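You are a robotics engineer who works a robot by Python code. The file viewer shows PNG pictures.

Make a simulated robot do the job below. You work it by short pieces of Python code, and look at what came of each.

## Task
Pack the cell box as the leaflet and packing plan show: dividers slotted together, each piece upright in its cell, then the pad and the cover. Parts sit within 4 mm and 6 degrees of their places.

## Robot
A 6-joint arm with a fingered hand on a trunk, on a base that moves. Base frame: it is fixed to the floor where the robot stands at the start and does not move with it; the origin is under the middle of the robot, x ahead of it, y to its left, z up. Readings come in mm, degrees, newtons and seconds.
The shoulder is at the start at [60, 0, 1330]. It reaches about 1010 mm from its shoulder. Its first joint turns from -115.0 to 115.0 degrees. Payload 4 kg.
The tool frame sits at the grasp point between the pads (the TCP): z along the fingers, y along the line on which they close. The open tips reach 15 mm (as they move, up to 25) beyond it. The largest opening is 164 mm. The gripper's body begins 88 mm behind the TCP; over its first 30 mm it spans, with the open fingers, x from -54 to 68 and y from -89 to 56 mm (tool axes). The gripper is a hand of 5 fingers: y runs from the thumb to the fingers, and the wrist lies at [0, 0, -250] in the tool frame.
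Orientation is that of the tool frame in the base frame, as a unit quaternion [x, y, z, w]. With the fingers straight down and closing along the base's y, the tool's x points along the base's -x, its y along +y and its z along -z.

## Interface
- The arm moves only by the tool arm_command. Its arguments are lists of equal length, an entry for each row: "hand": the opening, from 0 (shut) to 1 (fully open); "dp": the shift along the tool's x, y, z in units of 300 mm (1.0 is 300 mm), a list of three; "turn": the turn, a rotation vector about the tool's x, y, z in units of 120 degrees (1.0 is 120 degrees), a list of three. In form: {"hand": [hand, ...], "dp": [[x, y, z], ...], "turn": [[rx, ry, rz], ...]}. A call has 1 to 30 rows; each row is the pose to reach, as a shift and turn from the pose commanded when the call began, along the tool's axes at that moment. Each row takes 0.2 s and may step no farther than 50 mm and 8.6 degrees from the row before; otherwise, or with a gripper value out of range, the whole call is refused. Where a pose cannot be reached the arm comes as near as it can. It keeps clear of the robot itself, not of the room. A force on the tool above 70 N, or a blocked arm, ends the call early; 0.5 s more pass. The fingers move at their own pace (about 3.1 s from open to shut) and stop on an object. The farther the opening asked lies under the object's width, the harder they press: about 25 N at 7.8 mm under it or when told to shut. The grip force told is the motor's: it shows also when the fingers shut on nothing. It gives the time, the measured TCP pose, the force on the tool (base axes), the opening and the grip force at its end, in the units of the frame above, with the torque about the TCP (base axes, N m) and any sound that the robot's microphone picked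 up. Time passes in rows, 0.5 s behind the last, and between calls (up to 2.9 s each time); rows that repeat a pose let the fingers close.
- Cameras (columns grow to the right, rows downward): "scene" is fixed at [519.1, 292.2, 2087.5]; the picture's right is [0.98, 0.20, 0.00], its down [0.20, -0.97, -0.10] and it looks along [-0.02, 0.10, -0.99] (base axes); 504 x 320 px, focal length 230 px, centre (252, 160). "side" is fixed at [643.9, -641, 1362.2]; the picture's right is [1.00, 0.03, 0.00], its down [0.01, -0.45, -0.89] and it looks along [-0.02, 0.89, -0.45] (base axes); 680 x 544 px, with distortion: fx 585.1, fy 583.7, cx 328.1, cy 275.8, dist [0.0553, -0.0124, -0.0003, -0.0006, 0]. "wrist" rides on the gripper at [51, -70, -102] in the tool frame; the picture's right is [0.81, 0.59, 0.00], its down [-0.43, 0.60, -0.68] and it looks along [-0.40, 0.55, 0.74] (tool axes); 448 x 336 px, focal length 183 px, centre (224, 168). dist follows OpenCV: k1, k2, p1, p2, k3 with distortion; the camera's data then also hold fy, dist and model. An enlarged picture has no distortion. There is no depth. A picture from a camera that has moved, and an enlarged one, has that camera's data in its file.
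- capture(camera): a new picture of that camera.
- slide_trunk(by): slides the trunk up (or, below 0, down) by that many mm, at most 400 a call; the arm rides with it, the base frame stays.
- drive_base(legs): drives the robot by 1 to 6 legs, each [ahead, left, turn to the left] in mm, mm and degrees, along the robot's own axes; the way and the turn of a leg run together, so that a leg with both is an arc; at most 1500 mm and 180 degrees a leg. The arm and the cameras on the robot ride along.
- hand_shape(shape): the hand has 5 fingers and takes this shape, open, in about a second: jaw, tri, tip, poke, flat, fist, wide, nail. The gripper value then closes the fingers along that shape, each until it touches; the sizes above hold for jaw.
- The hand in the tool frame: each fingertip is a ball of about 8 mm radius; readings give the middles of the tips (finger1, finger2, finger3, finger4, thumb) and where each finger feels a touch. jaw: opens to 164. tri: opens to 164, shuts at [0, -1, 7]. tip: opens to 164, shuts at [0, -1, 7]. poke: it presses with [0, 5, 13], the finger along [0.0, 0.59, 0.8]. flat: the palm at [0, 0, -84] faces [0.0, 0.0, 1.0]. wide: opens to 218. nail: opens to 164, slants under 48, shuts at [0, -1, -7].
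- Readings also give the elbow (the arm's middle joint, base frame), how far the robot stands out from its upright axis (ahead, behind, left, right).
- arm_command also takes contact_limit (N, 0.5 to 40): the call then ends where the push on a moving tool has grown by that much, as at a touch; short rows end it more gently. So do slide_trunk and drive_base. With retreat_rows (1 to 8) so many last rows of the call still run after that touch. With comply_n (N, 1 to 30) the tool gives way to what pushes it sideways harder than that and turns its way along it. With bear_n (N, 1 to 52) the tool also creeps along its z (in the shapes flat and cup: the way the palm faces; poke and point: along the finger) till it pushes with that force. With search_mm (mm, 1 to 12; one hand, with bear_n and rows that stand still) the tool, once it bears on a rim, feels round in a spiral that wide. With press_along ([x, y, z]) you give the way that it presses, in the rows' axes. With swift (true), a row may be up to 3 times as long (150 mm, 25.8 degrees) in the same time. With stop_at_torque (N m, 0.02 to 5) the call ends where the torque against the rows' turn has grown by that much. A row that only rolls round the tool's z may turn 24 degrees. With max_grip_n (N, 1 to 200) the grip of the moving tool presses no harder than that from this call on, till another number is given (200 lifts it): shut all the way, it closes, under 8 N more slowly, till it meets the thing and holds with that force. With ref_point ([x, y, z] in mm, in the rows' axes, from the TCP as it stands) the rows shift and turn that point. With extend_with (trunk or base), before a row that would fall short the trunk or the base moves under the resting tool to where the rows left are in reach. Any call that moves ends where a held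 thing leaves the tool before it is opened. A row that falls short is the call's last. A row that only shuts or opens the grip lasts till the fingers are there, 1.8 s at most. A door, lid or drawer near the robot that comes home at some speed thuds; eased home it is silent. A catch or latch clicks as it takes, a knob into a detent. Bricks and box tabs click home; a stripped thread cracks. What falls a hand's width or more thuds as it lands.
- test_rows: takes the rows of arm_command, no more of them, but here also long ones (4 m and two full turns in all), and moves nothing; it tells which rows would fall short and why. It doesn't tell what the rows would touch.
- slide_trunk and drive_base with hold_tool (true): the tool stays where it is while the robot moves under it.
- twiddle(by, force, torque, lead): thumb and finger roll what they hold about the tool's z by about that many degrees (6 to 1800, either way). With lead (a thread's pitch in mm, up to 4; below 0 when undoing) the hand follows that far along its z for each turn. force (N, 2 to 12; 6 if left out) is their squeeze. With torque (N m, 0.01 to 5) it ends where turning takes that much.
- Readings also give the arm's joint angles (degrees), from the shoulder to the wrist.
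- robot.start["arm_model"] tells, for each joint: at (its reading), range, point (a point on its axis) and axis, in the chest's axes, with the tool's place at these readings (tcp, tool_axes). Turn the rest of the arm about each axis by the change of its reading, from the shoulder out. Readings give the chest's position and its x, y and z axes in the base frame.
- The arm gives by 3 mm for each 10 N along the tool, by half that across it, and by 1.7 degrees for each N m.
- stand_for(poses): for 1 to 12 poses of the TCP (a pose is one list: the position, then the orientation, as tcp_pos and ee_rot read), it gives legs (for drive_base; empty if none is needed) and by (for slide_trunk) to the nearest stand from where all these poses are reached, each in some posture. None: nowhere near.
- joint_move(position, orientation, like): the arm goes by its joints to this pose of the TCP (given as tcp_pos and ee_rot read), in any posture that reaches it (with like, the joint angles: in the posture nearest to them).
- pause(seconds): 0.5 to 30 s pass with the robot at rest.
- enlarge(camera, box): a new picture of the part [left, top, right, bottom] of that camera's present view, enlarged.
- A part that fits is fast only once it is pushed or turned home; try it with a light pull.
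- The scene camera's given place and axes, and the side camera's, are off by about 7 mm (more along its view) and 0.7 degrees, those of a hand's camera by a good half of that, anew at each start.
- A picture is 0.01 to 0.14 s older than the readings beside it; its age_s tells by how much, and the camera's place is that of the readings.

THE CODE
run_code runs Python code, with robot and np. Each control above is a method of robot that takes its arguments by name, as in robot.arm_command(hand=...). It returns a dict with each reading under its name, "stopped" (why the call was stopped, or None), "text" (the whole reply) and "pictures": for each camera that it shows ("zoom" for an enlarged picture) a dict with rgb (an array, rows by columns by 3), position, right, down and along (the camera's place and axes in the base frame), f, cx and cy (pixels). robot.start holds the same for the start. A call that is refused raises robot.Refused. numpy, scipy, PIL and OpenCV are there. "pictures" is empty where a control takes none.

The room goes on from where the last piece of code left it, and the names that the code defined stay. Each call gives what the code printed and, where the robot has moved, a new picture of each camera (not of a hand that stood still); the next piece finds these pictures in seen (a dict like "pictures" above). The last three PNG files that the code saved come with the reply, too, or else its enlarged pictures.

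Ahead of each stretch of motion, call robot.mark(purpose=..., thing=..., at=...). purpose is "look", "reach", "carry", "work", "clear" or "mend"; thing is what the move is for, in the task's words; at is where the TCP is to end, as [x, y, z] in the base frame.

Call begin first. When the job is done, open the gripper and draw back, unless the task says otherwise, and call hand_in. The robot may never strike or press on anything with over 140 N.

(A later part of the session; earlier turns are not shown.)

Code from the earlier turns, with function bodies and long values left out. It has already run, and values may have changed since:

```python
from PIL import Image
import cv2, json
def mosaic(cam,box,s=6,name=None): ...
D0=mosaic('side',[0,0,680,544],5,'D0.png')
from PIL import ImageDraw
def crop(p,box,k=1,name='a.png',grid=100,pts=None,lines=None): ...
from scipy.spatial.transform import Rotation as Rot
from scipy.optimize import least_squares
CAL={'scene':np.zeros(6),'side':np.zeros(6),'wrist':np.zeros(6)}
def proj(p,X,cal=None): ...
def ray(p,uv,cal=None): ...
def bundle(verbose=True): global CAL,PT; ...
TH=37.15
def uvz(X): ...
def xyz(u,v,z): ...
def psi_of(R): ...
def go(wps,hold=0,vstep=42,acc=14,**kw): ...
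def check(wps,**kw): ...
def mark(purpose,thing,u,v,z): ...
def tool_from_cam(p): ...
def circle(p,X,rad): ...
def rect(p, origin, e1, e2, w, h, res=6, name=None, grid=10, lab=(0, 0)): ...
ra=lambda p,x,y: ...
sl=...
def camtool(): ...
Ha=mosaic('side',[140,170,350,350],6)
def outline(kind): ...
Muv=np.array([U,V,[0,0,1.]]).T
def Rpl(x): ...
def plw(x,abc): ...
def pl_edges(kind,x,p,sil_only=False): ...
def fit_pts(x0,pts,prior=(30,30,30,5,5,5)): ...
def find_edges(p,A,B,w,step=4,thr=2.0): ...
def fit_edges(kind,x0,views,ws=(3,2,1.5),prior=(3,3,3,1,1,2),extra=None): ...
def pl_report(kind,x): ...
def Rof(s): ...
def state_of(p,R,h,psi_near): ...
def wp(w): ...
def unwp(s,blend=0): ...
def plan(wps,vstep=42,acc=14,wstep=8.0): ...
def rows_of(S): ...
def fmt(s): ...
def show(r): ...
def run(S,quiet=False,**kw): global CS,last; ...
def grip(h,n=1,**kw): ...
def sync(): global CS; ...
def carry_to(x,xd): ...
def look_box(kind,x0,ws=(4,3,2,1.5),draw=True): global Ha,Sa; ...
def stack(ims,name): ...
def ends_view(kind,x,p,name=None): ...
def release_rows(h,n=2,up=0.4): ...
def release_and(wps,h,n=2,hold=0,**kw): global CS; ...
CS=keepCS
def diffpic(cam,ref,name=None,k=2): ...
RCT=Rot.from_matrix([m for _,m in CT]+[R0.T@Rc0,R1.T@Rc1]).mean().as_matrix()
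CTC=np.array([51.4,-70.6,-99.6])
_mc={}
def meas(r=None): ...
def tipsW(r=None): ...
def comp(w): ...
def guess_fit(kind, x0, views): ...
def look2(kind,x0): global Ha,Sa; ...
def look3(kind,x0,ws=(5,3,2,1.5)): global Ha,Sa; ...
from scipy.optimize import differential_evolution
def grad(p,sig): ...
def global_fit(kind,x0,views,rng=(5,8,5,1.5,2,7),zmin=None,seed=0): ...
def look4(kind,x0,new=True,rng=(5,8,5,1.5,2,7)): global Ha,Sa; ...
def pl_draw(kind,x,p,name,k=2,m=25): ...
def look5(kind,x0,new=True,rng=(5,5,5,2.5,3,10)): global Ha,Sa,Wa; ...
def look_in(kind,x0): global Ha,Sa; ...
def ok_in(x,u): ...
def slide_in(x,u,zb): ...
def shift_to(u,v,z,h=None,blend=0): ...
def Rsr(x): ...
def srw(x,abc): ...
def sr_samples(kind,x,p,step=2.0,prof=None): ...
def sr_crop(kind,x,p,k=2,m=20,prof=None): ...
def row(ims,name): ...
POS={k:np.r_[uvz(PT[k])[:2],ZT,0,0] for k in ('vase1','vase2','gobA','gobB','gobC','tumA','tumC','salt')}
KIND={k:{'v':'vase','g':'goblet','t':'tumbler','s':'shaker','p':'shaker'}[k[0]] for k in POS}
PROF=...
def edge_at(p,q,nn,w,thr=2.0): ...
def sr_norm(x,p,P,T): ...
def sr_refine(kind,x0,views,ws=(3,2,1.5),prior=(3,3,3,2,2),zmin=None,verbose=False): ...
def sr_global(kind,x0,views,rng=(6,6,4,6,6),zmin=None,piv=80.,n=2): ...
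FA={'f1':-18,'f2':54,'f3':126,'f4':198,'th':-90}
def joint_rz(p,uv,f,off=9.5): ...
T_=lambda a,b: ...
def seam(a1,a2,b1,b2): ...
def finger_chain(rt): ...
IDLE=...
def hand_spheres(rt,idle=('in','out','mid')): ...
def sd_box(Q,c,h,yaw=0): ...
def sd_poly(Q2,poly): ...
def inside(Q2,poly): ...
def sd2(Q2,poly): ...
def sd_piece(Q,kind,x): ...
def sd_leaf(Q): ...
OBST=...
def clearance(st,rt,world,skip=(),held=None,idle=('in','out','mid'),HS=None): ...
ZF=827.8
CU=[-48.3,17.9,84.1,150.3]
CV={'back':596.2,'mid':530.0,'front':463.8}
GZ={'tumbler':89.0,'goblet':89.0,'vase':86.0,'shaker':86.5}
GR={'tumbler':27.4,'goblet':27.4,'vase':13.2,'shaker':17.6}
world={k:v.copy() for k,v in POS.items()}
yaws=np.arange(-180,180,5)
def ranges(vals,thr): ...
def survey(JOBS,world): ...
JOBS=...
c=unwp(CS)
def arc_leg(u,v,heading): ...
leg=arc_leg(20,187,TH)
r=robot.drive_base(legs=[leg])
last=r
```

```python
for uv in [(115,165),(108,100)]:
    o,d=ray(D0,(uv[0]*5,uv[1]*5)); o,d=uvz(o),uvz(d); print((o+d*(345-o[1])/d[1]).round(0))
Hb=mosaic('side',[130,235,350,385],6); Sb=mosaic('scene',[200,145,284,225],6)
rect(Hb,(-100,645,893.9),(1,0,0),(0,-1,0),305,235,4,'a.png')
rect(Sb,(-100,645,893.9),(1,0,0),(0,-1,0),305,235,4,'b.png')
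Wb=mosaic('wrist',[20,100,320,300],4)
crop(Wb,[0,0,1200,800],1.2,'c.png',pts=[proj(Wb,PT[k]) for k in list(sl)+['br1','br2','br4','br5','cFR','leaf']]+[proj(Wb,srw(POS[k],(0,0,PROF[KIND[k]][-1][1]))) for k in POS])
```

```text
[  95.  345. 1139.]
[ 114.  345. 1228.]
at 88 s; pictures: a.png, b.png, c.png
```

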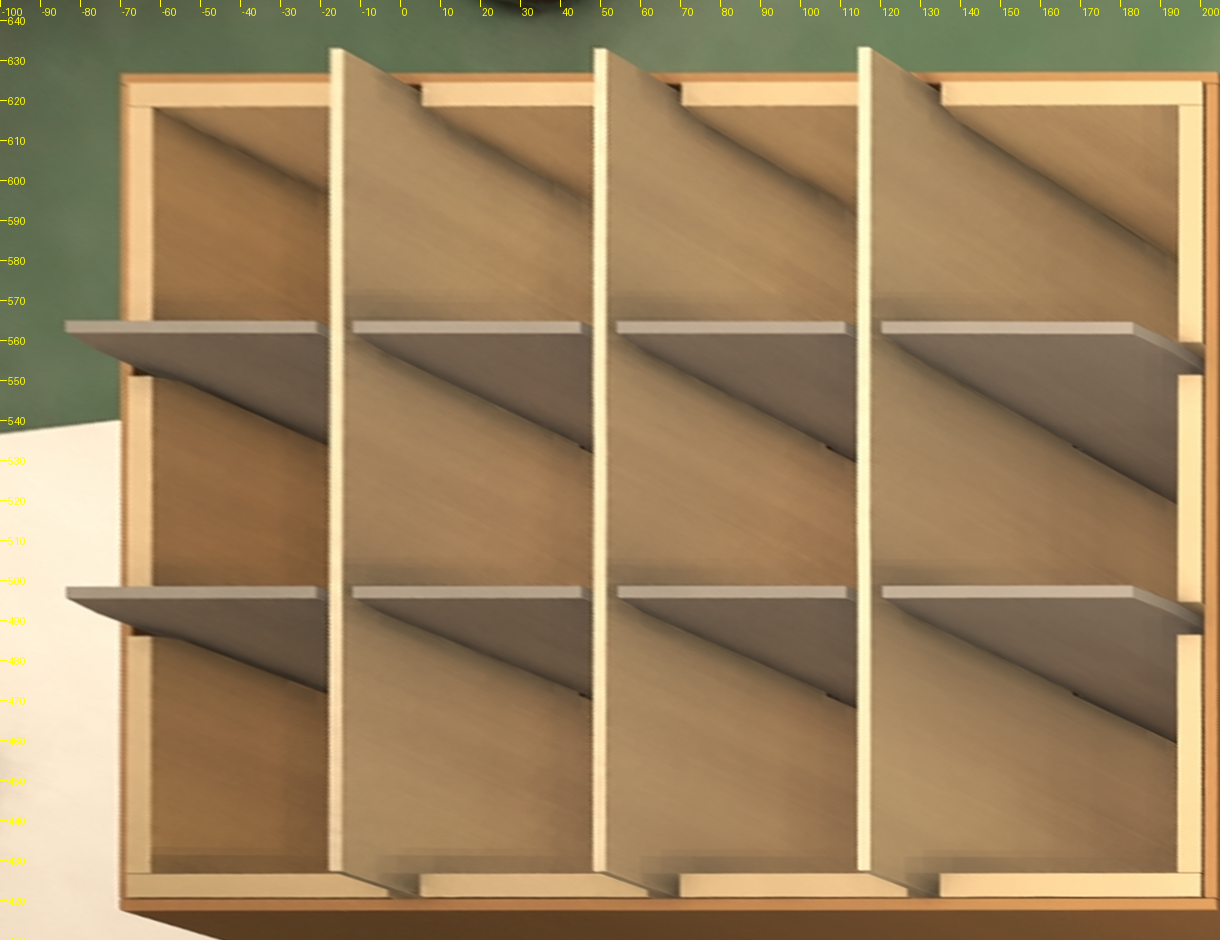

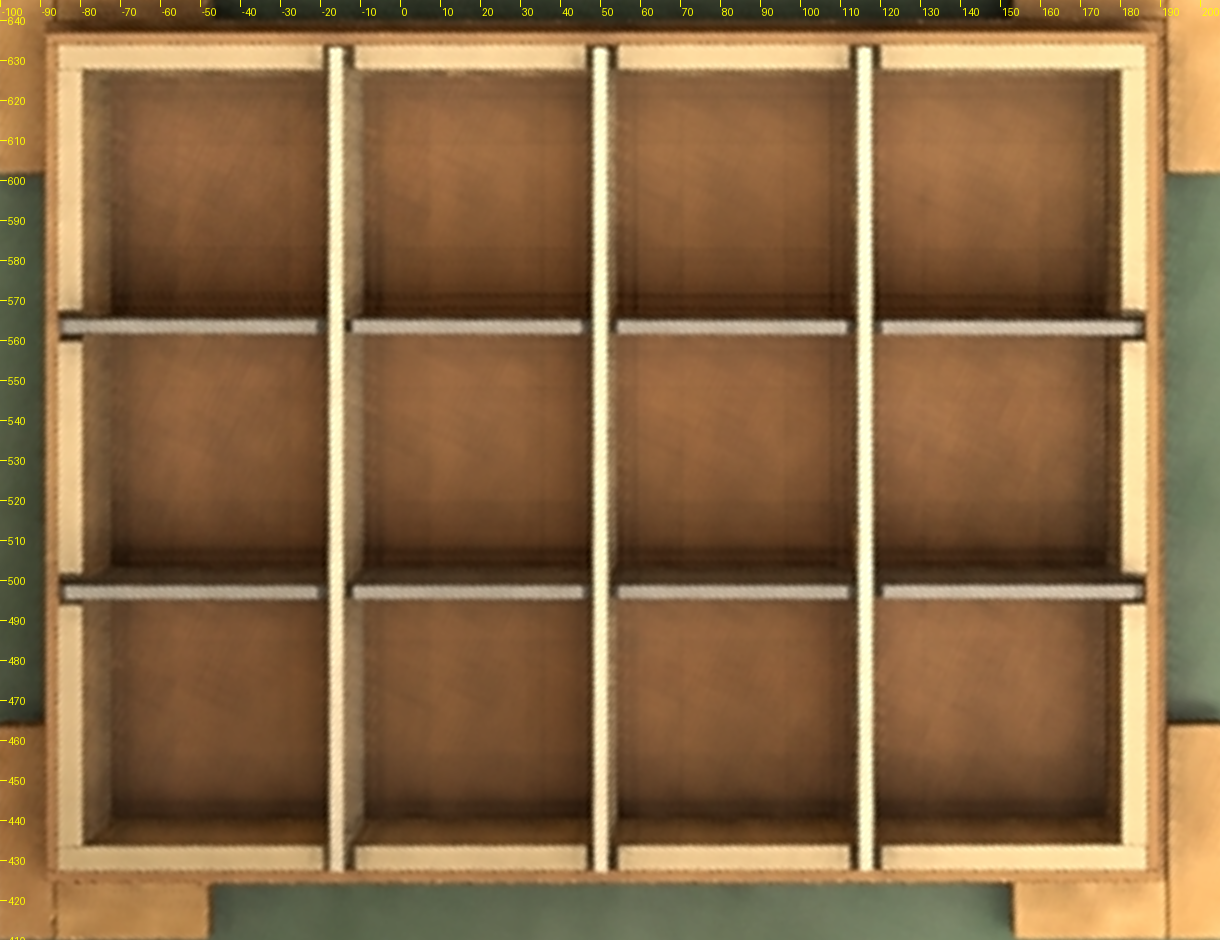

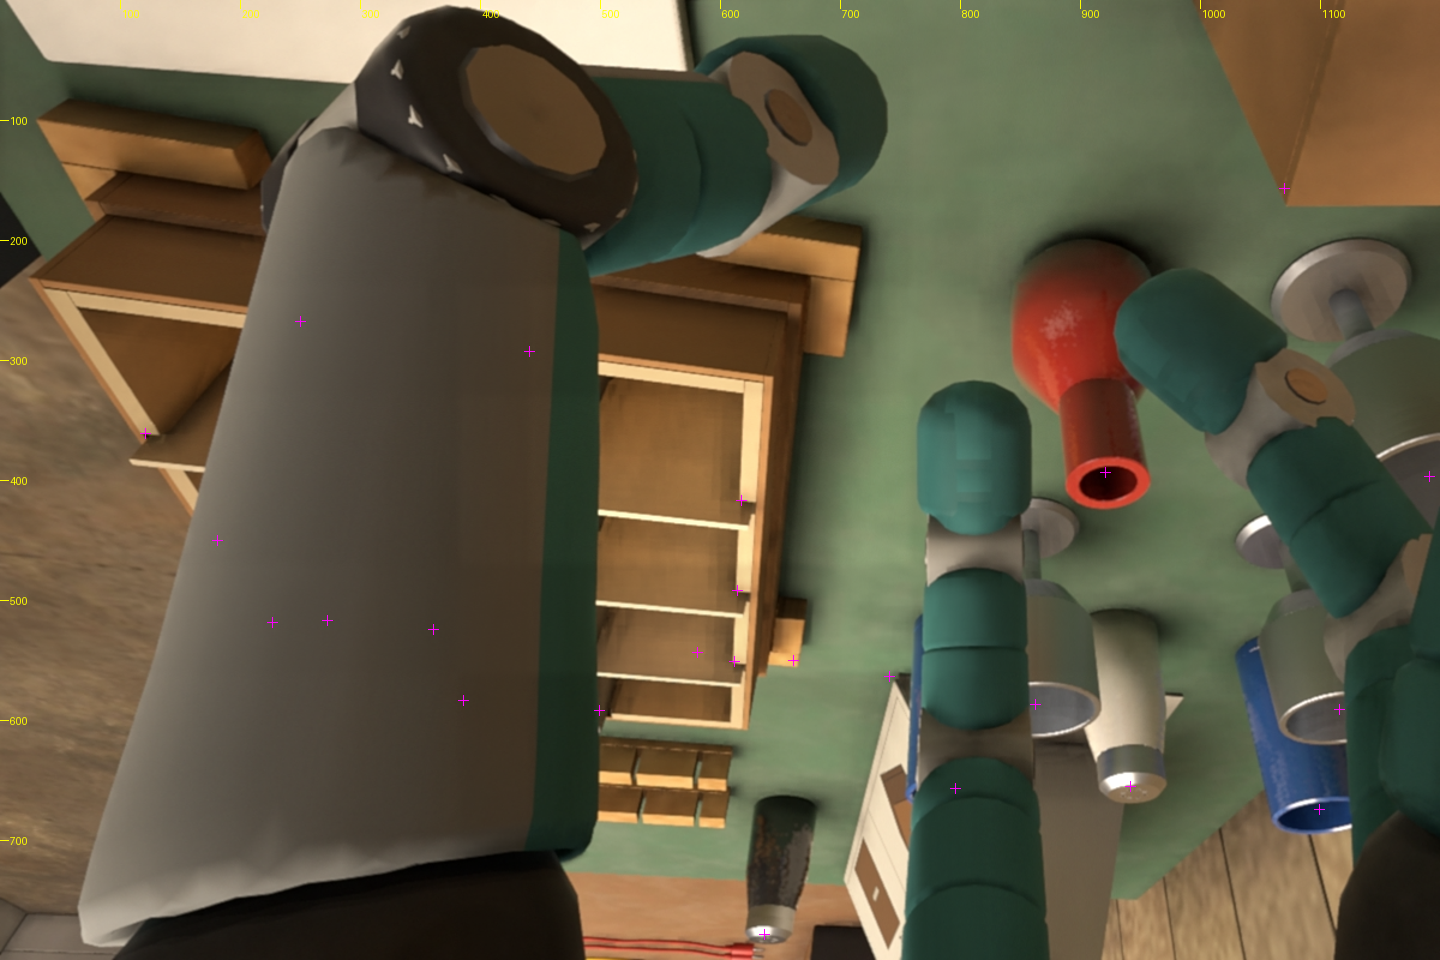

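```python
BU,BV=50.0,530.3
CU=[BU+66.15*k for k in (-1.5,-.5,.5,1.5)]; CV={'back':BV+66.2,'mid':BV,'front':BV-66.2}
ROB=np.zeros(4)   # world = robot reading + (du,dv,dz), yaw about the box centre
def rob_T(o=None):
    o=ROB if o is None else o; Rz=Rot.from_euler('z',o[3],degrees=True).as_matrix(); c=xyz(50,530,0); return Rz,c-Rz@c+xyz(*o[:3])
def campose(p,cal=None):
    cal=CAL if cal is None else cal
    if 'Rn' not in p:
        R=np.array([p['right'],p['down'],p['along']]).T; Uu,_,Vt=np.linalg.svd(R); p['Rn']=Uu@Vt
    R=p['Rn']; c=cal[p['cam']]; o,R=np.array(p['position'])+R@c[:3],R@Rot.from_rotvec(np.radians(c[3:])).as_matrix()
    if p['cam']=='wrist' and 'rob' in p: Rz,t=rob_T(p['rob']); o,R=Rz@o+t,Rz@R
    return o,R
def meas(r=None):
    key=last['time']
    if key not in _mc:
        c=robot.capture(camera='wrist')['pictures']['wrist']; Rc=tool_from_cam(c); Uu,_,Vt=np.linalg.svd(Rc); R=Uu@Vt@RCT.T
        _mc[key]=(c['position']-R@CTC,R)
    p,R=_mc[key]; Rz,t=rob_T(); return state_of(Rz@p+t,Rz@R,CS[4],CS[3])
pk=[(PT['cFR'],(1286,205)),(srw(POS['vase1'],(0,0,93.7)),(1108,482)),(srw(POS['salt'],(0,0,91.3)),(1132,789)),(srw(POS['pepper'],(0,0,91.3)),(768,938)),
(xyz(-90.3,637.2,885),(773,375)),(xyz(190.3,637.2,885),(749,729)),(xyz(-90.3,423.5,885),(31,278))]
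def f(o):
    Wb['rob']=o; return np.r_[np.concatenate([proj(Wb,X)-np.array(uv)/1.2 for X,uv in pk]),o/[5,5,2,.5]]
s=least_squares(f,np.zeros(4)); print(s.x.round(2),np.linalg.norm(s.fun[:-4].reshape(-1,2),axis=1).round(1)); ROB=s.x.copy(); sync()
mark('reach','tumbler',*uvz(CS[:3]))
r=robot.slide_trunk(by=-110,hold_tool=True); last=r; show(r); sync(); print(r['chest position'],r['trunk travel left (down, up)'])
```

```text
[-4.33 -2.48  0.18 -0.05] [0.7 1.  1.  1.7 2.1 0.7 1. ]
t 90.6 meas (-222.6 677.7 985.7 | yaw -42.01 tilt 0.16 0.10) cmd (-222.1 675.9 985.5 | yaw -41.92 tilt 0.18 0.11) F [-0.3 -0.1 -0.1] T [-0.05 -0.03 -0.01] w 50.1 g 0.2 stop None
    fingertips: [[109.4, -34.9, -7.9], [19.1, 25.8, 7.0], [-19.0, 27.1, 6.2], [-113.4, -36.8, -11.1], [-1.0, -33.0, 5.6]]
    joint angles: [-27.5, 27.2, 0.0, 112.2, 0.2, 40.3, 70.2]
[160.3, 101.4, 1220.8] [-748.0, 242.0]
at 91 s; pictures: scene, wrist, side
```

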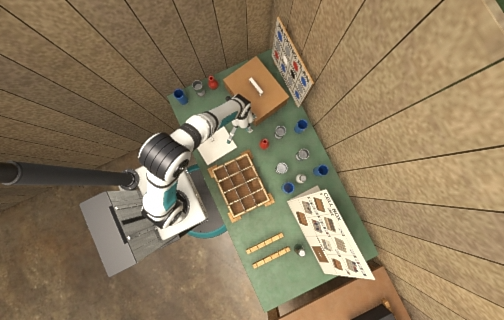

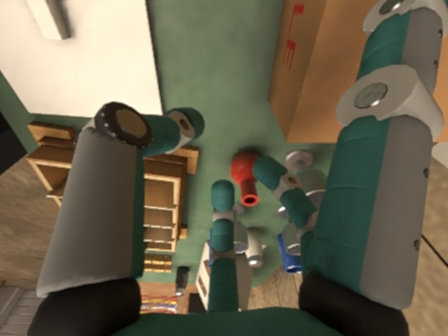

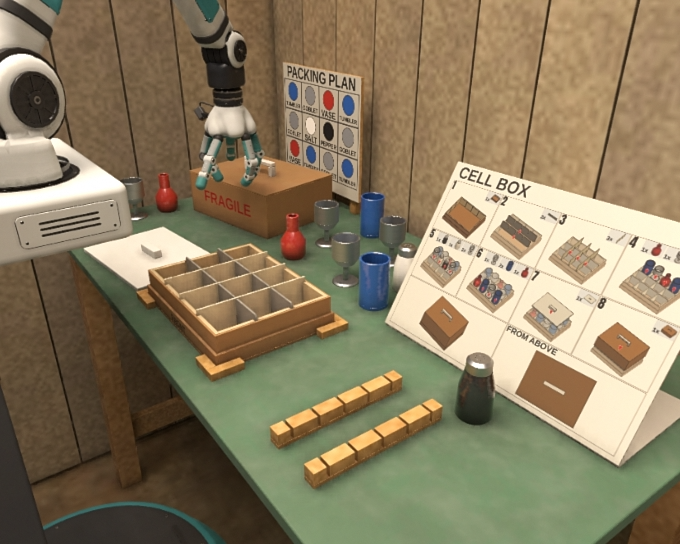

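```python
WORLD={k:v.copy() for k,v in POS.items()}
def held_spheres(kind):
    H=PROF[kind][-1][1]; out=[]
    for z_ in (3,20,40,60):
        rr=27.5
        for a in np.arange(12)*np.pi/6: out.append(((rr-3)*np.cos(a),(rr-3)*np.sin(a),GZ[kind]-z_,3.5))
    return np.array(out)
def path_clear(S,skip=(),held=None,rt=None,idle=('in','out','mid')):
    S=np.vstack([CS,S]); worst=(1e9,None,None)
    for i in range(len(S)-1):
        for t in (0.5,1.0):
            s=S[i]+(S[i+1]-S[i])*t; d,k=clearance(s,(s[4]*82+8) if rt is None else rt,WORLD,skip,held,idle)
            if d<worst[0]: worst=(round(float(d),1),k,fmt(s))
    return worst
def reach_ok(S):
    if len(S)>30: S=S[np.linspace(0,len(S)-1,30).round().astype(int)]
    return robot.test_rows(**rows_of(S))['text'].split('\n')[0]
def wrist_m(box=(110,30,334,250),s=3):
    p=mosaic('wrist',list(box),s); p['rob']=ROB.copy(); return p
def see_piece(k,draw='a.png'):
    """place of a standing piece, in the frame of the robot's readings, from the hand camera"""
    global Wa
    Wa=wrist_m(); kd=KIND[k]; x0=WORLD[k].copy(); x0[3:]=0
    x=sr_global(kd,x0,[Wa],rng=(9,9,1.0,.01,.01)); x=sr_refine(kd,x,[Wa],(2.5,1.5),prior=(3,3,.05,.01,.01))
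    print(k,'seen at',x.round(1),'diff',(x-x0)[:3].round(1)); sr_crop(kd,x,Wa,1.5,40).save(draw); return x
OPEN={kd:(2*GR[kd]+14)/164 for kd in GR}
k='tumC'; x_=WORLD[k]
w=[(x_[0],x_[1],985,15,OPEN['tumbler'],(90,35)),(x_[0],x_[1],942,15,OPEN['tumbler'])]
S=plan(w,acc=12); print(len(S),path_clear(S),reach_ok(S))
```

```text
13 (15.9, 'tumC', '(-96.5 962.9 942.0 | yaw 15.00 tilt 0.00 0.00)') every row is in reach
at 91 s; pictures: scene, wrist, side
```

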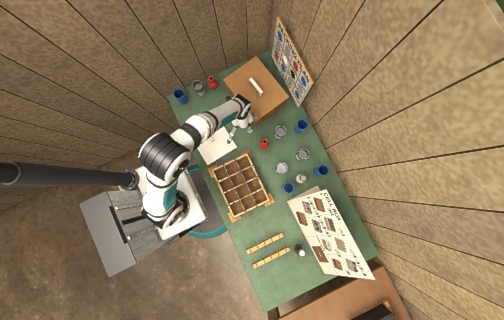

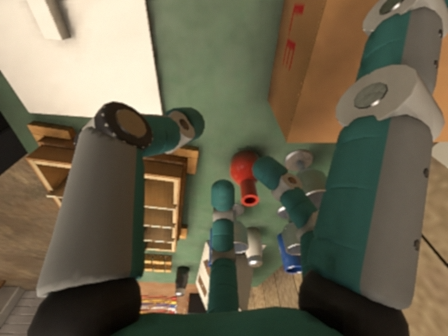

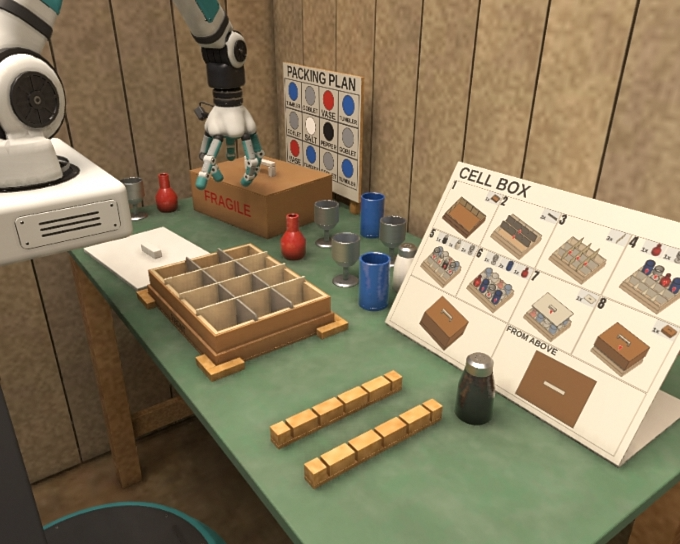

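```python
mark('reach','tumbler',x_[0],x_[1],942)
r=run(S)
xs=see_piece('tumC')
Hb=mosaic('side',[320,130,433,250],6); crop(Hb,[0,0,678,720],1,'b.png',lines=[circle(Hb,X,8) for X in tipsW()])
```

```text
t 93.7 meas (-95.5 962.6 941.8 | yaw 14.92 tilt 0.22 -0.22) cmd (-96.5 962.9 942.0 | yaw 15.00 tilt 0.00 0.00) F [-0.1 -0.4 -0.2] T [0.01 0.01 0.01] w 67.8 g 0.2 stop None
    fingertips: [[109.4, -34.9, -7.9], [24.8, 33.9, 7.0], [-25.6, 34.0, 5.8], [-113.4, -36.8, -11.1], [0.0, -42.6, 6.4]]
    joint angles: [-7.7, 66.6, 0.0, 48.0, -0.2, 65.3, -6.4]
tumC seen at [-96.6 960.8 825.5   0.3   0. ] diff [-0.  -2.1  1.8]
at 94 s; pictures: scene, wrist, side, a.png, b.png
```

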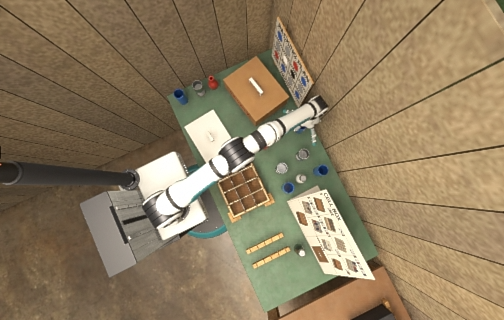

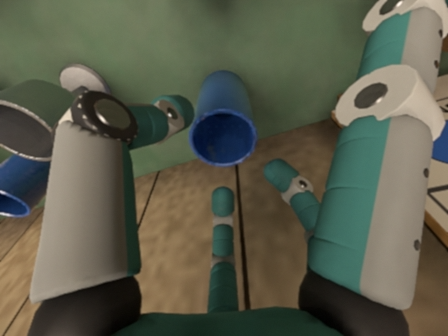

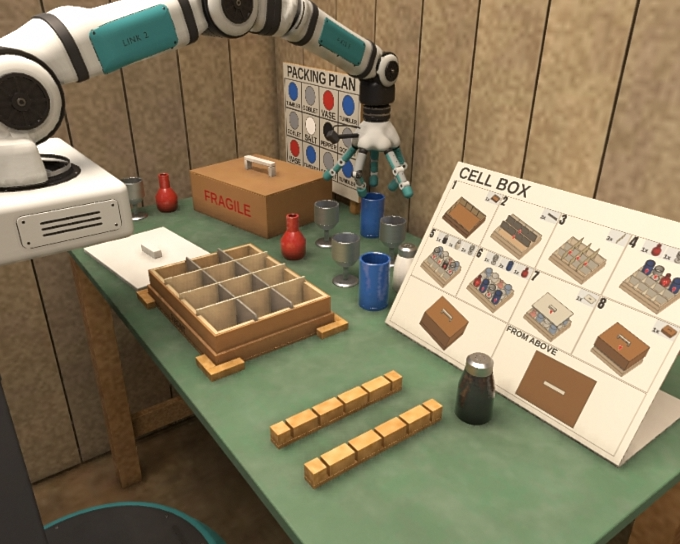

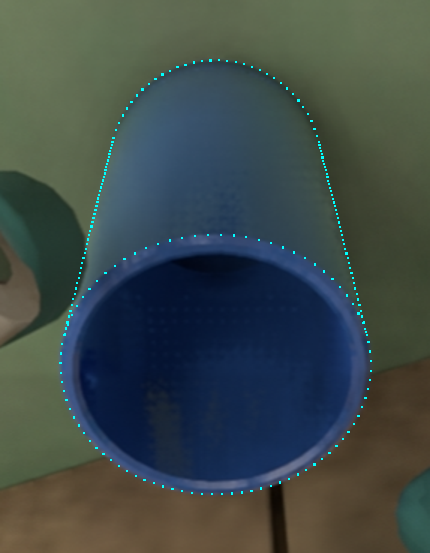

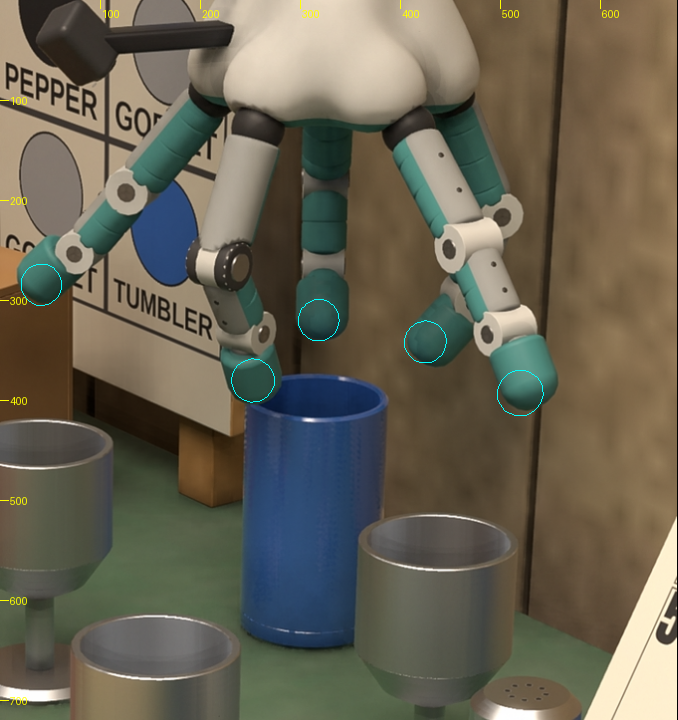

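```python
mark('reach','tumbler',-96.3,961.6,913)
r=go([shift_to(-96.3,961.6,913.6)],vstep=25,acc=10)
r=grip(0.27,1,max_grip_n=14)
Wa=wrist_m(); x=sr_refine('tumbler',np.r_[xs[:3],0,0],[Wa],(4,2.5,1.5)); print(x.round(1)); sr_crop('tumbler',x,Wa,1.5,60).save('a.png')
```

```text
t 94.8 meas (-98.0 961.0 913.3 | yaw 15.08 tilt 0.26 -0.27) cmd (-97.4 961.9 913.8 | yaw 15.00 tilt 0.00 0.00) F [ 0.1 -0.3 -0.5] T [-0.02  0.02 -0.01] w 67.8 g 0.1 stop None
    fingertips: [[109.4, -34.9, -7.9], [24.8, 33.9, 7.0], [-25.6, 34.0, 5.8], [-113.4, -36.8, -11.1], [0.0, -42.6, 6.4]]
    joint angles: [-7.9, 68.9, 0.0, 47.9, -0.2, 63.0, -6.2]
t 96.8 meas (-97.3 961.7 912.8 | yaw 14.96 tilt 0.08 -0.29) cmd (-97.4 961.9 913.8 | yaw 15.00 tilt 0.00 0.00) F [-0.2  0.5 -0.7] T [-0.01 -0.    0.  ] w 51.3 g 14.0 stop None
    mean force: [-0.04, 0.17, -0.18]
    fingertips: [[91.7, -29.9, 3.9], [18.9, 27.2, 6.3], [-18.1, 25.9, 6.6], [-92.1, -30.2, 3.8], [-0.2, -32.6, 5.9]]
    touch: [-, [17.2, 21.6, 5.9], [-15.2, 21.5, 5.8], -, [-0.9, -26.1, 6.0]]
    joint angles: [-7.8, 68.8, 0.0, 47.9, -0.2, 63.0, -6.2]
[-97.3 961.1 826.    0.3   0.1]
at 97 s; pictures: scene, wrist, side, a.png
```

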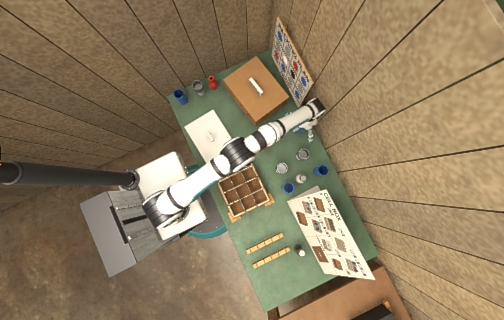

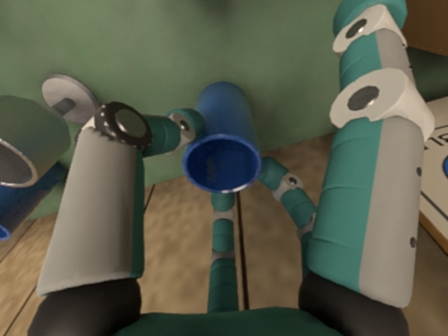

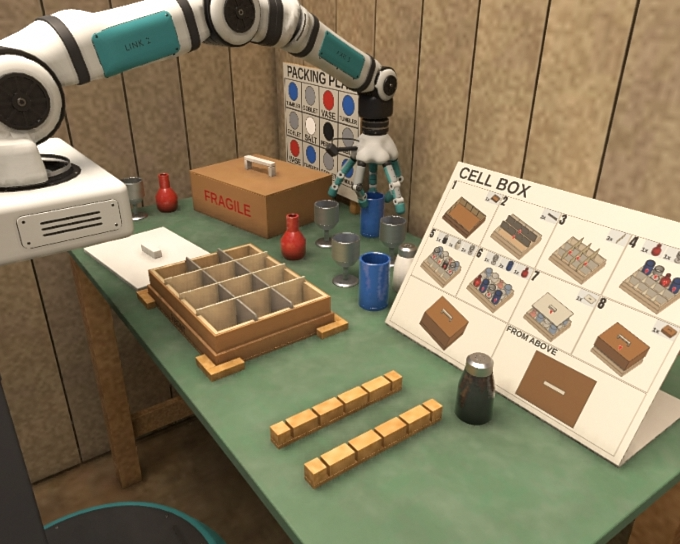

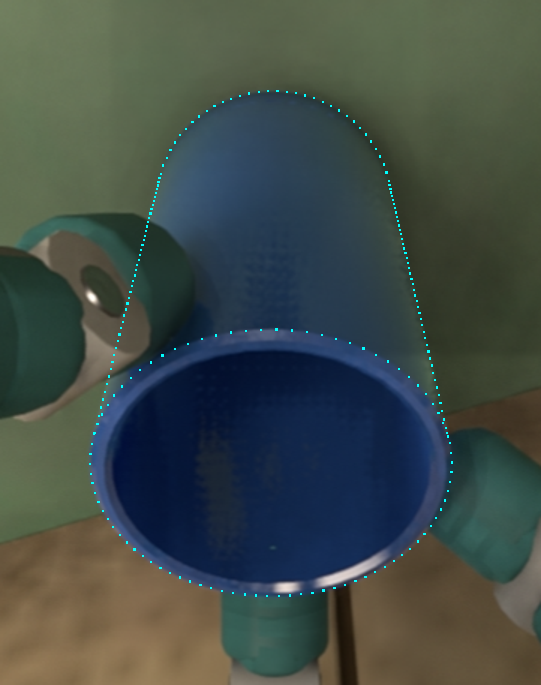

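```python
def grid_segs():
    E=[]
    for du in (-66.15,0,66.15):
        for s_ in (-1.5,1.5): E.append(((BU+du+s_,BV-103,893.9),(BU+du+s_,BV+103,893.9)))
    for dv in (-33.1,33.1):
        for s_ in (-1.5,1.5):
            for a,b in ((-133.5,-70.5),(-61.9,-4.3),(4.3,61.9),(70.5,133.5)): E.append(((BU+a,BV+dv+s_,893.9),(BU+b,BV+dv+s_,893.9)))
    for hu,hv in ((130.9,97.8),(140.2,106.9)):
        c_=[(BU-hu,BV-hv,885),(BU+hu,BV-hv,885),(BU+hu,BV+hv,885),(BU-hu,BV+hv,885)]
        for i in range(4): E.append((c_[i],c_[(i+1)%4]))
    return np.array(E)
def seg_samples(E,step=3):
    P=[];T=[]
    for a,b in E:
        L_=np.linalg.norm(b-a); n=max(1,int(L_/step))
        for t in (np.arange(n)+.5)/n: P.append(a+t*(b-a)); T.append((b-a)/L_)
    return np.array(P),np.array(T)
def align_wrist(p,E=None,rng=(5,5,4,.6),draw=None):
    """offset of the robot's readings from the box, from one hand-camera picture"""
    P,T=seg_samples(grid_segs() if E is None else E); X=P@Muv.T; Tw=T@Muv.T; o0=p['rob'].copy(); Hh,Ww=p['rgb'].shape[:2]
    oc,Rc=campose(p); q=proj(p,X); k=(q[:,0]>10)&(q[:,1]>10)&(q[:,0]<Ww-10)&(q[:,1]<Hh-10)&((X-oc)@Rc[:,2]>30); X,Tw,q=X[k],Tw[k],q[k]
    t=proj(p,X+.1*Tw)-q; t/=np.linalg.norm(t,axis=1)[:,None]; N=np.stack([-t[:,1],t[:,0]],1)
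    G=grad(p,1.6); G=(np.ascontiguousarray(G[...,:3]),np.ascontiguousarray(G[...,3:]))
    def pj(o): p['rob']=o; return proj(p,X)
    q0=pj(o0); J=np.stack([(pj(o0+d)-q0)/d.sum() for d in np.diag([1,1,1,.1])],-1)
    def score(Ds):
        Q=(q0[None]+np.einsum('nij,js->sni',J,Ds)-.5).astype(np.float32)
        gx,gy=[cv2.remap(g,Q[...,0],Q[...,1],cv2.INTER_LINEAR) for g in G]
        gn=np.linalg.norm(gx*N[None,:,:1]+gy*N[None,:,1:],axis=-1); gt=np.linalg.norm(-gx*N[None,:,1:]+gy*N[None,:,:1],axis=-1)
        return -np.sqrt(np.clip(gn-3*gt,0,16)).sum(1)
    s=min([differential_evolution(score,[(-r_,r_) for r_ in rng],vectorized=True,updating='deferred',popsize=40,maxiter=80,tol=1e-4,seed=sd,polish=False,strategy='rand1bin') for sd in (0,1)],key=lambda s:s.fun)
    o=o0+s.x
    for w_ in (2.5,1.5):
        q=pj(o); off,ok=edge_at(p,q,N,w_,4); Q=q+N*off[:,None]; o1=o.copy()
        o=least_squares(lambda o: np.r_[((pj(o)-Q)*N).sum(1)[ok],(o-o1)/[2,2,2,.3]],o,loss='cauchy',f_scale=.7).x
    p['rob']=o; p['gridq']=pj(o); return o
def side_box(c,hw=42,up=70,down=45):
    u_,v_=proj(dict(D0),xyz(*c))/5
    return mosaic('side',[int(u_-hw),int(v_-up),int(u_+hw),int(v_+down)],6)
def see_held(k,cell,x0=None,rng=(5,5,4,5,5),zmin=None):
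    global Wa,Ha,ROB
    kd=KIND[k]; Wa=wrist_m((70,0,378,250),3); ROB=align_wrist(Wa).copy(); m=meas()
    if x0 is None:
        b=uvz(m[:3]+Rof(m)[:,2]*GZ[kd]); x0=np.r_[b,m[5],m[6]]
    Ha=side_box(x0[:3]+[0,0,30],45,55,40)
    x=sr_global(kd,x0,[Wa,Ha],rng,zmin); x=sr_refine(kd,x,[Wa,Ha],(2.5,1.5),zmin=zmin,verbose=True)
    top=uvz(srw(x,(0,0,PROF[kd][-1][1])))
    print('ROB',ROB.round(2),'TCP',fmt(m)); print(k,'foot',x[:3].round(1),'tilt',x[3:].round(1),'| foot-cell',(x[:2]-cell).round(1),'top-cell',(top[:2]-cell).round(1))
    im=Image.fromarray(Wa['rgb']); d=ImageDraw.Draw(im)
    for u_,v_ in Wa['gridq']: d.point((u_,v_),fill=(255,0,255)); d.point((u_+1,v_),fill=(255,0,255))
    P,T,_=sr_samples(kd,x,Wa)
    for u_,v_ in proj(Wa,srw(x,P)): d.rectangle([u_-.6,v_-.6,u_+.6,v_+.6],fill=(0,255,255))
    row([im,sr_crop(kd,x,Ha,1.6,50)],'a.png'); return x
def carry_path(k,cell,yaw,zc=1020,zh=None,via=()):
    c=unwp(CS); off=uvz(CS[:3]-meas()[:3]); zh=ZF+GZ[KIND[k]]+73 if zh is None else zh
    return [(c[0],c[1],zc,c[3],c[4],(28,40),c[6])]+list(via)+[(cell[0]+off[0],cell[1]+off[1],zc,yaw,c[4],(50,22)),(cell[0]+off[0],cell[1]+off[1],zh+off[2],yaw,c[4])]
k='tumC'; cell=np.array([CU[0],CV['back']])
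S=plan(carry_path(k,cell,15),acc=10); pc=path_clear(S,(k,'table'),held_spheres('tumbler'),33); print(len(S),pc,reach_ok(S))
if pc[0]>3:
    mark('carry','tumbler',cell[0],cell[1],ZF+89)
    r=run(S); x=see_held(k,cell)
```

```text
17 (7.3, 'box', '(-49.3 596.8 990.8 | yaw 15.00 tilt 0.00 0.00)') every row is in reach
t 101.1 meas (-51.4 594.7 990.5 | yaw 15.03 tilt -0.02 -0.03) cmd (-49.3 596.8 990.8 | yaw 15.00 tilt 0.00 0.00) F [-0.2  0.5  0. ] T [-0.03  0.01 -0.01] w 51.1 g 14.3 stop None
    fingertips: [[90.1, -29.9, 4.9], [18.9, 27.2, 6.3], [-18.1, 25.9, 6.6], [-90.7, -29.2, 4.7], [-0.2, -32.6, 5.9]]
    touch: [-, [17.0, 22.1, 5.9], [-14.9, 21.7, 6.5], -, [-0.9, -26.9, 5.6]]
    joint angles: [-9.0, 11.0, 0.0, 136.6, 0.1, 32.4, -5.2]
n [202, 208] med 0.44
ROB [-1.17 -1.31 -0.81  0.07] TCP (-48.4 595.7 989.5 | yaw 15.15 tilt -0.02 -0.03)
tumC foot [-48.7 595.4 902.2] tilt [0.2 0.6] | foot-cell [ 0.5 -1.1] top-cell [ 1.4 -1.4]
at 101 s; pictures: scene, wrist, side, a.png
```

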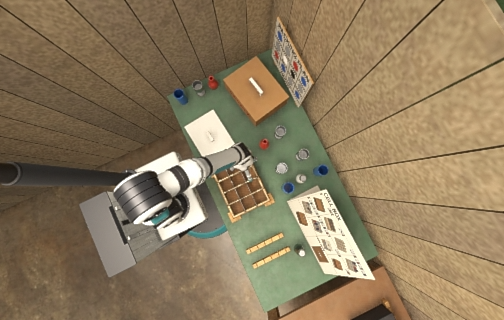

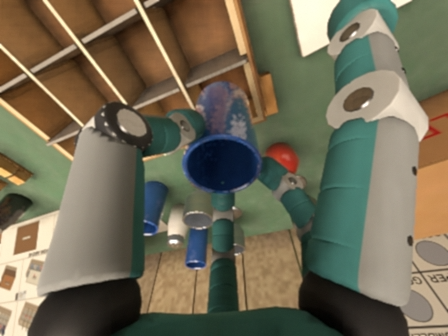

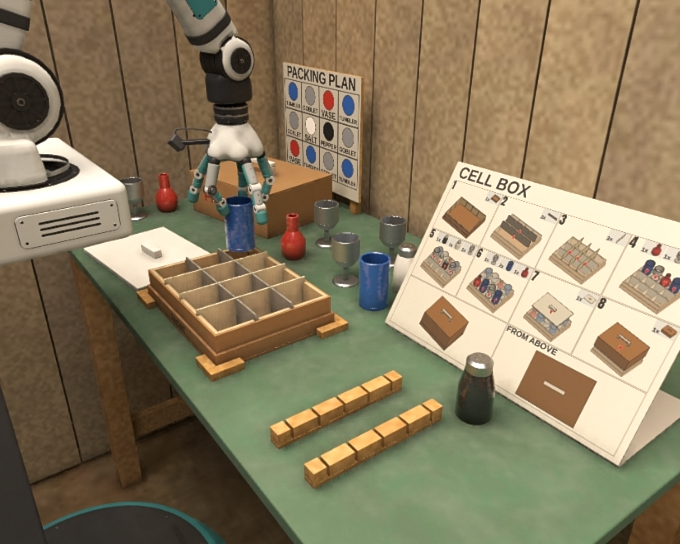

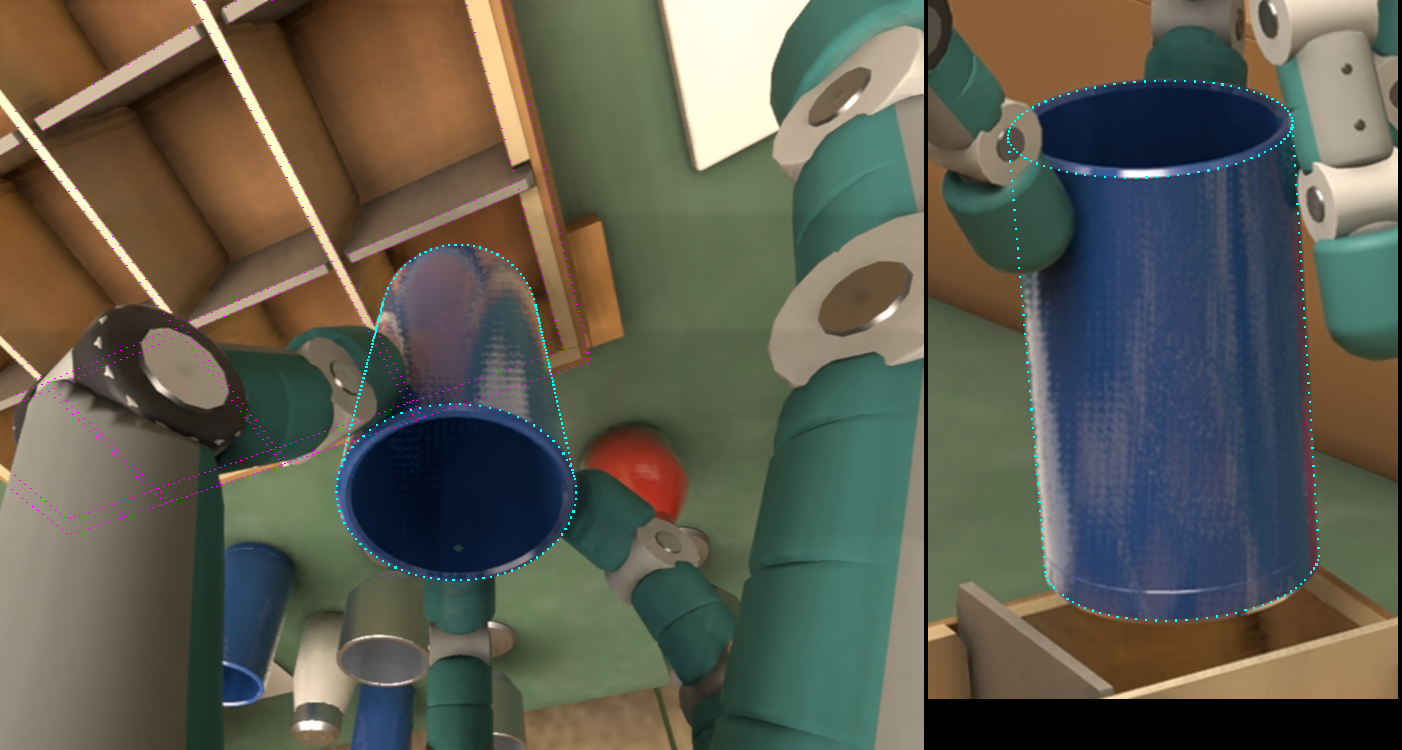

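```python
def piece_to(x,cell,zfoot,fix_tilt):
    m=meas(); Rw=(Muv@Rsr(x).T@Muv.T) if fix_tilt else np.eye(3)
    ref=srw(x,(0,0,0 if fix_tilt else 25)); tgt=xyz(cell[0],cell[1],zfoot+(0 if fix_tilt else 25))
    pn=tgt+Rw@(m[:3]-ref); return state_of(CS[:3]+pn-m[:3],Rw@Rof(CS),CS[4],CS[3])
def set_down(k,cell,x,extra=1.2):
    ft=np.hypot(*x[3:5])>1.3
    s1=piece_to(x,cell,min(x[2]-1,899),ft); s2=piece_to(x,cell,ZF-extra,ft)
    n0=1 if np.linalg.norm(s1[:3]-CS[:3])<5 and not ft else 2
    S=[CS+(s1-CS)*(i+1)/n0 for i in range(n0)]+[s1+(s2-s1)*t for t in np.linspace(0,1,16)[1:]]
    m0=meas(); r=run(S,contact_limit=4); m=meas()
    Rw=Rof(m)@Rof(m0).T; foot=uvz(m[:3]+Rw@(Muv@x[:3]-m0[:3])); tl_=np.zeros(2) if ft else x[3:5]
    print('foot by dead reckoning',foot.round(1))
    return see_held(k,cell,np.r_[foot[:2],max(foot[2],ZF),tl_],rng=(3,3,2,2,2),zmin=896)
x=set_down(k,cell,x)
```

```text
t 105.0 meas (-48.2 598.9 916.0 | yaw 15.21 tilt 0.05 -0.04) cmd (-48.2 598.9 916.0 | yaw 15.21 tilt 0.05 -0.04) F [-0.3 -1.   0.5] T [0.02 0.04 0.  ] w 50.7 g 14.0 stop stopped in row 16: the force on the tool changed by as much as was asked; the commanded pose now lies on the row's line, as far along as the tool got
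    fingertips: [[89.3, -29.6, 5.2], [18.9, 27.2, 6.3], [-17.7, 25.9, 5.8], [-88.8, -29.1, 5.3], [-0.2, -32.6, 5.9]]
    touch: [-, [16.9, 21.7, 5.8], [-14.5, 21.8, 5.4], -, [-1.3, -26.8, 6.1]]
    joint angles: [-9.0, 23.3, 0.0, 135.6, 0.1, 21.1, -5.2]
    stopped in row 16: the force on the tool changed by as much as was asked; the commanded pose now lies on the row's line, as far along as the tool got
foot by dead reckoning [-48.5 598.7 828.7]
n [108, 93] med 0.26
ROB [-1.89 -2.2  -0.76  0.03] TCP (-48.8 598.1 916.0 | yaw 15.17 tilt 0.05 -0.04)
tumC foot [-49.7 596.7 828.8] tilt [-0.4  0.6] | foot-cell [-0.4  0.2] top-cell [0.5 0.9]
at 105 s; pictures: scene, wrist, side, a.png
```

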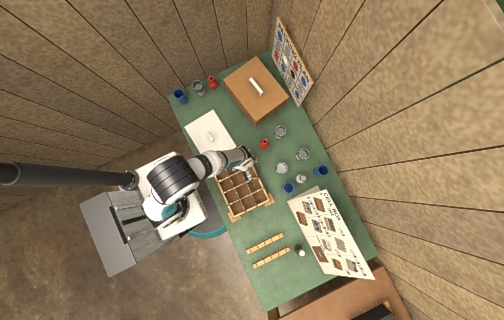

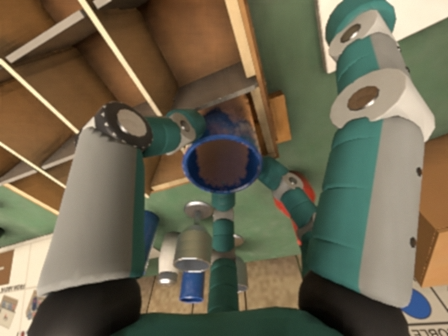

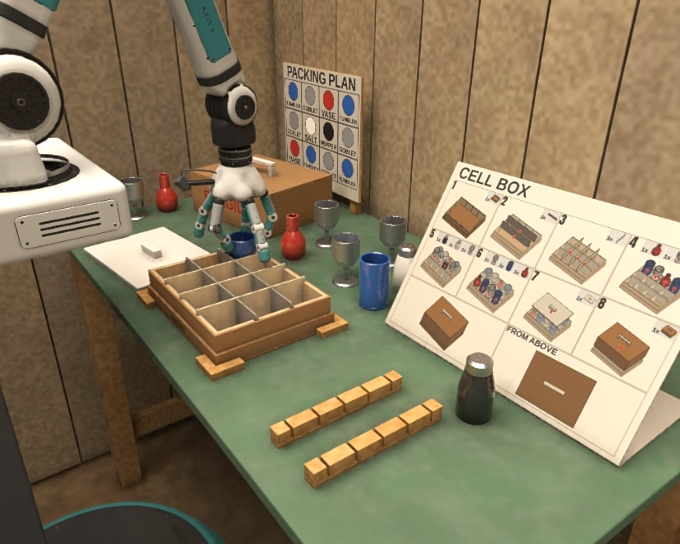

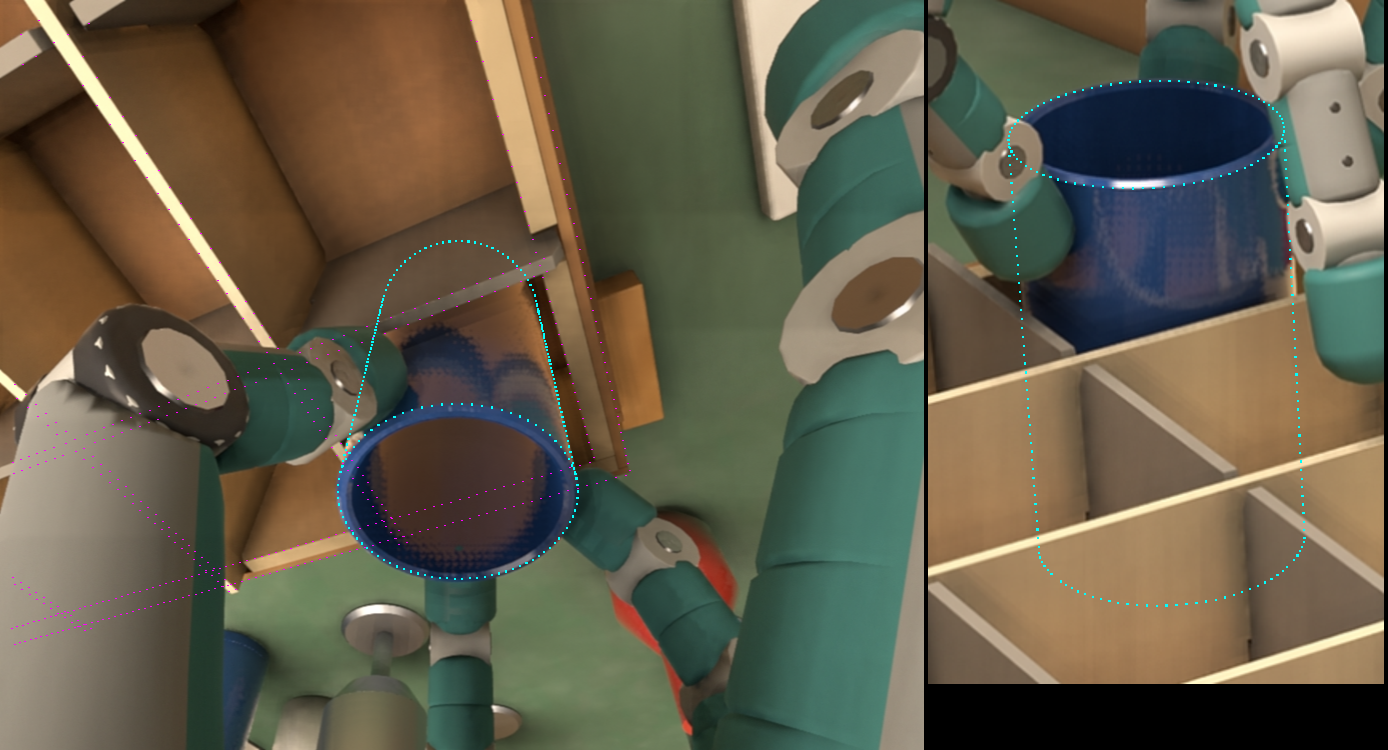

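```python
def next_path(k,yaw,hrel,zt=955,zh=None,via=()):
    global CS
    kd=KIND[k]; x_=WORLD[k]; c=unwp(CS); zh=x_[2]+PROF[kd][-1][1]+25 if zh is None else zh
    S0_=release_rows(hrel,2); keep=CS.copy(); CS=S0_[-1].copy()
    S=plan([(c[0],c[1],zt,c[3],hrel,(13,35),c[6])]+list(via)+[(x_[0],x_[1],zt,yaw,OPEN[kd],(45,11)),(x_[0],x_[1],zh,yaw,OPEN[kd])],acc=12); CS=keep
    return np.vstack([S0_,S])
def placed(k,x): WORLD[k]=np.r_[uvz(srw(x,(0,0,60)))[:2],ZF,0,0]
REL={kd:(2*GR[kd]+6)/164 for kd in GR}
def go_next(prev,k,yaw,name,**kw):
    S=next_path(k,yaw,REL[KIND[prev]],**kw)
    pc1=path_clear(S[:5],(prev,'box')); keep=CS.copy(); globals()['CS']=S[4]; pc2=path_clear(S[5:]); globals()['CS']=keep; ro=reach_ok(S); print(len(S),pc1,pc2,ro)
    if pc1[0]>1 and pc2[0]>4 and ro.startswith('every'):
        mark('reach',name,*uvz(S[-1][:3])); run(S); return see_piece(k)
    print('NOT MOVED')
placed('tumC',x)
xs=go_next('tumC','gobA',-32,'goblet')
```

```text
13 (56.8, 'pad', '(-48.2 598.9 916.2 | yaw 15.21 tilt 0.05 -0.04)') (15.8, 'gobA', '(65.2 762.8 942.7 | yaw -32.00 tilt 0.00 0.00)') every row is in reach
t 108.8 meas (67.4 761.2 941.6 | yaw -32.03 tilt -0.00 -0.19) cmd (65.2 762.8 942.7 | yaw -32.00 tilt 0.00 0.00) F [-0.7 -0.6 -1.2] T [-0.03 -0.    0.  ] w 67.9 g 0.1 stop None
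    fingertips: [[112.9, -37.0, -10.7], [23.8, 34.1, 6.7], [-24.1, 34.1, 5.8], [-112.7, -37.2, -11.1], [-0.7, -42.2, 6.7]]
    joint angles: [6.7, 35.4, 0.0, 106.3, 0.0, 38.1, 26.3]
gobA seen at [ 65.3 762.2 824.4   0.    0. ] diff [ 0.2 -0.7  0.2]
at 109 s; pictures: scene, wrist, side, a.png
```

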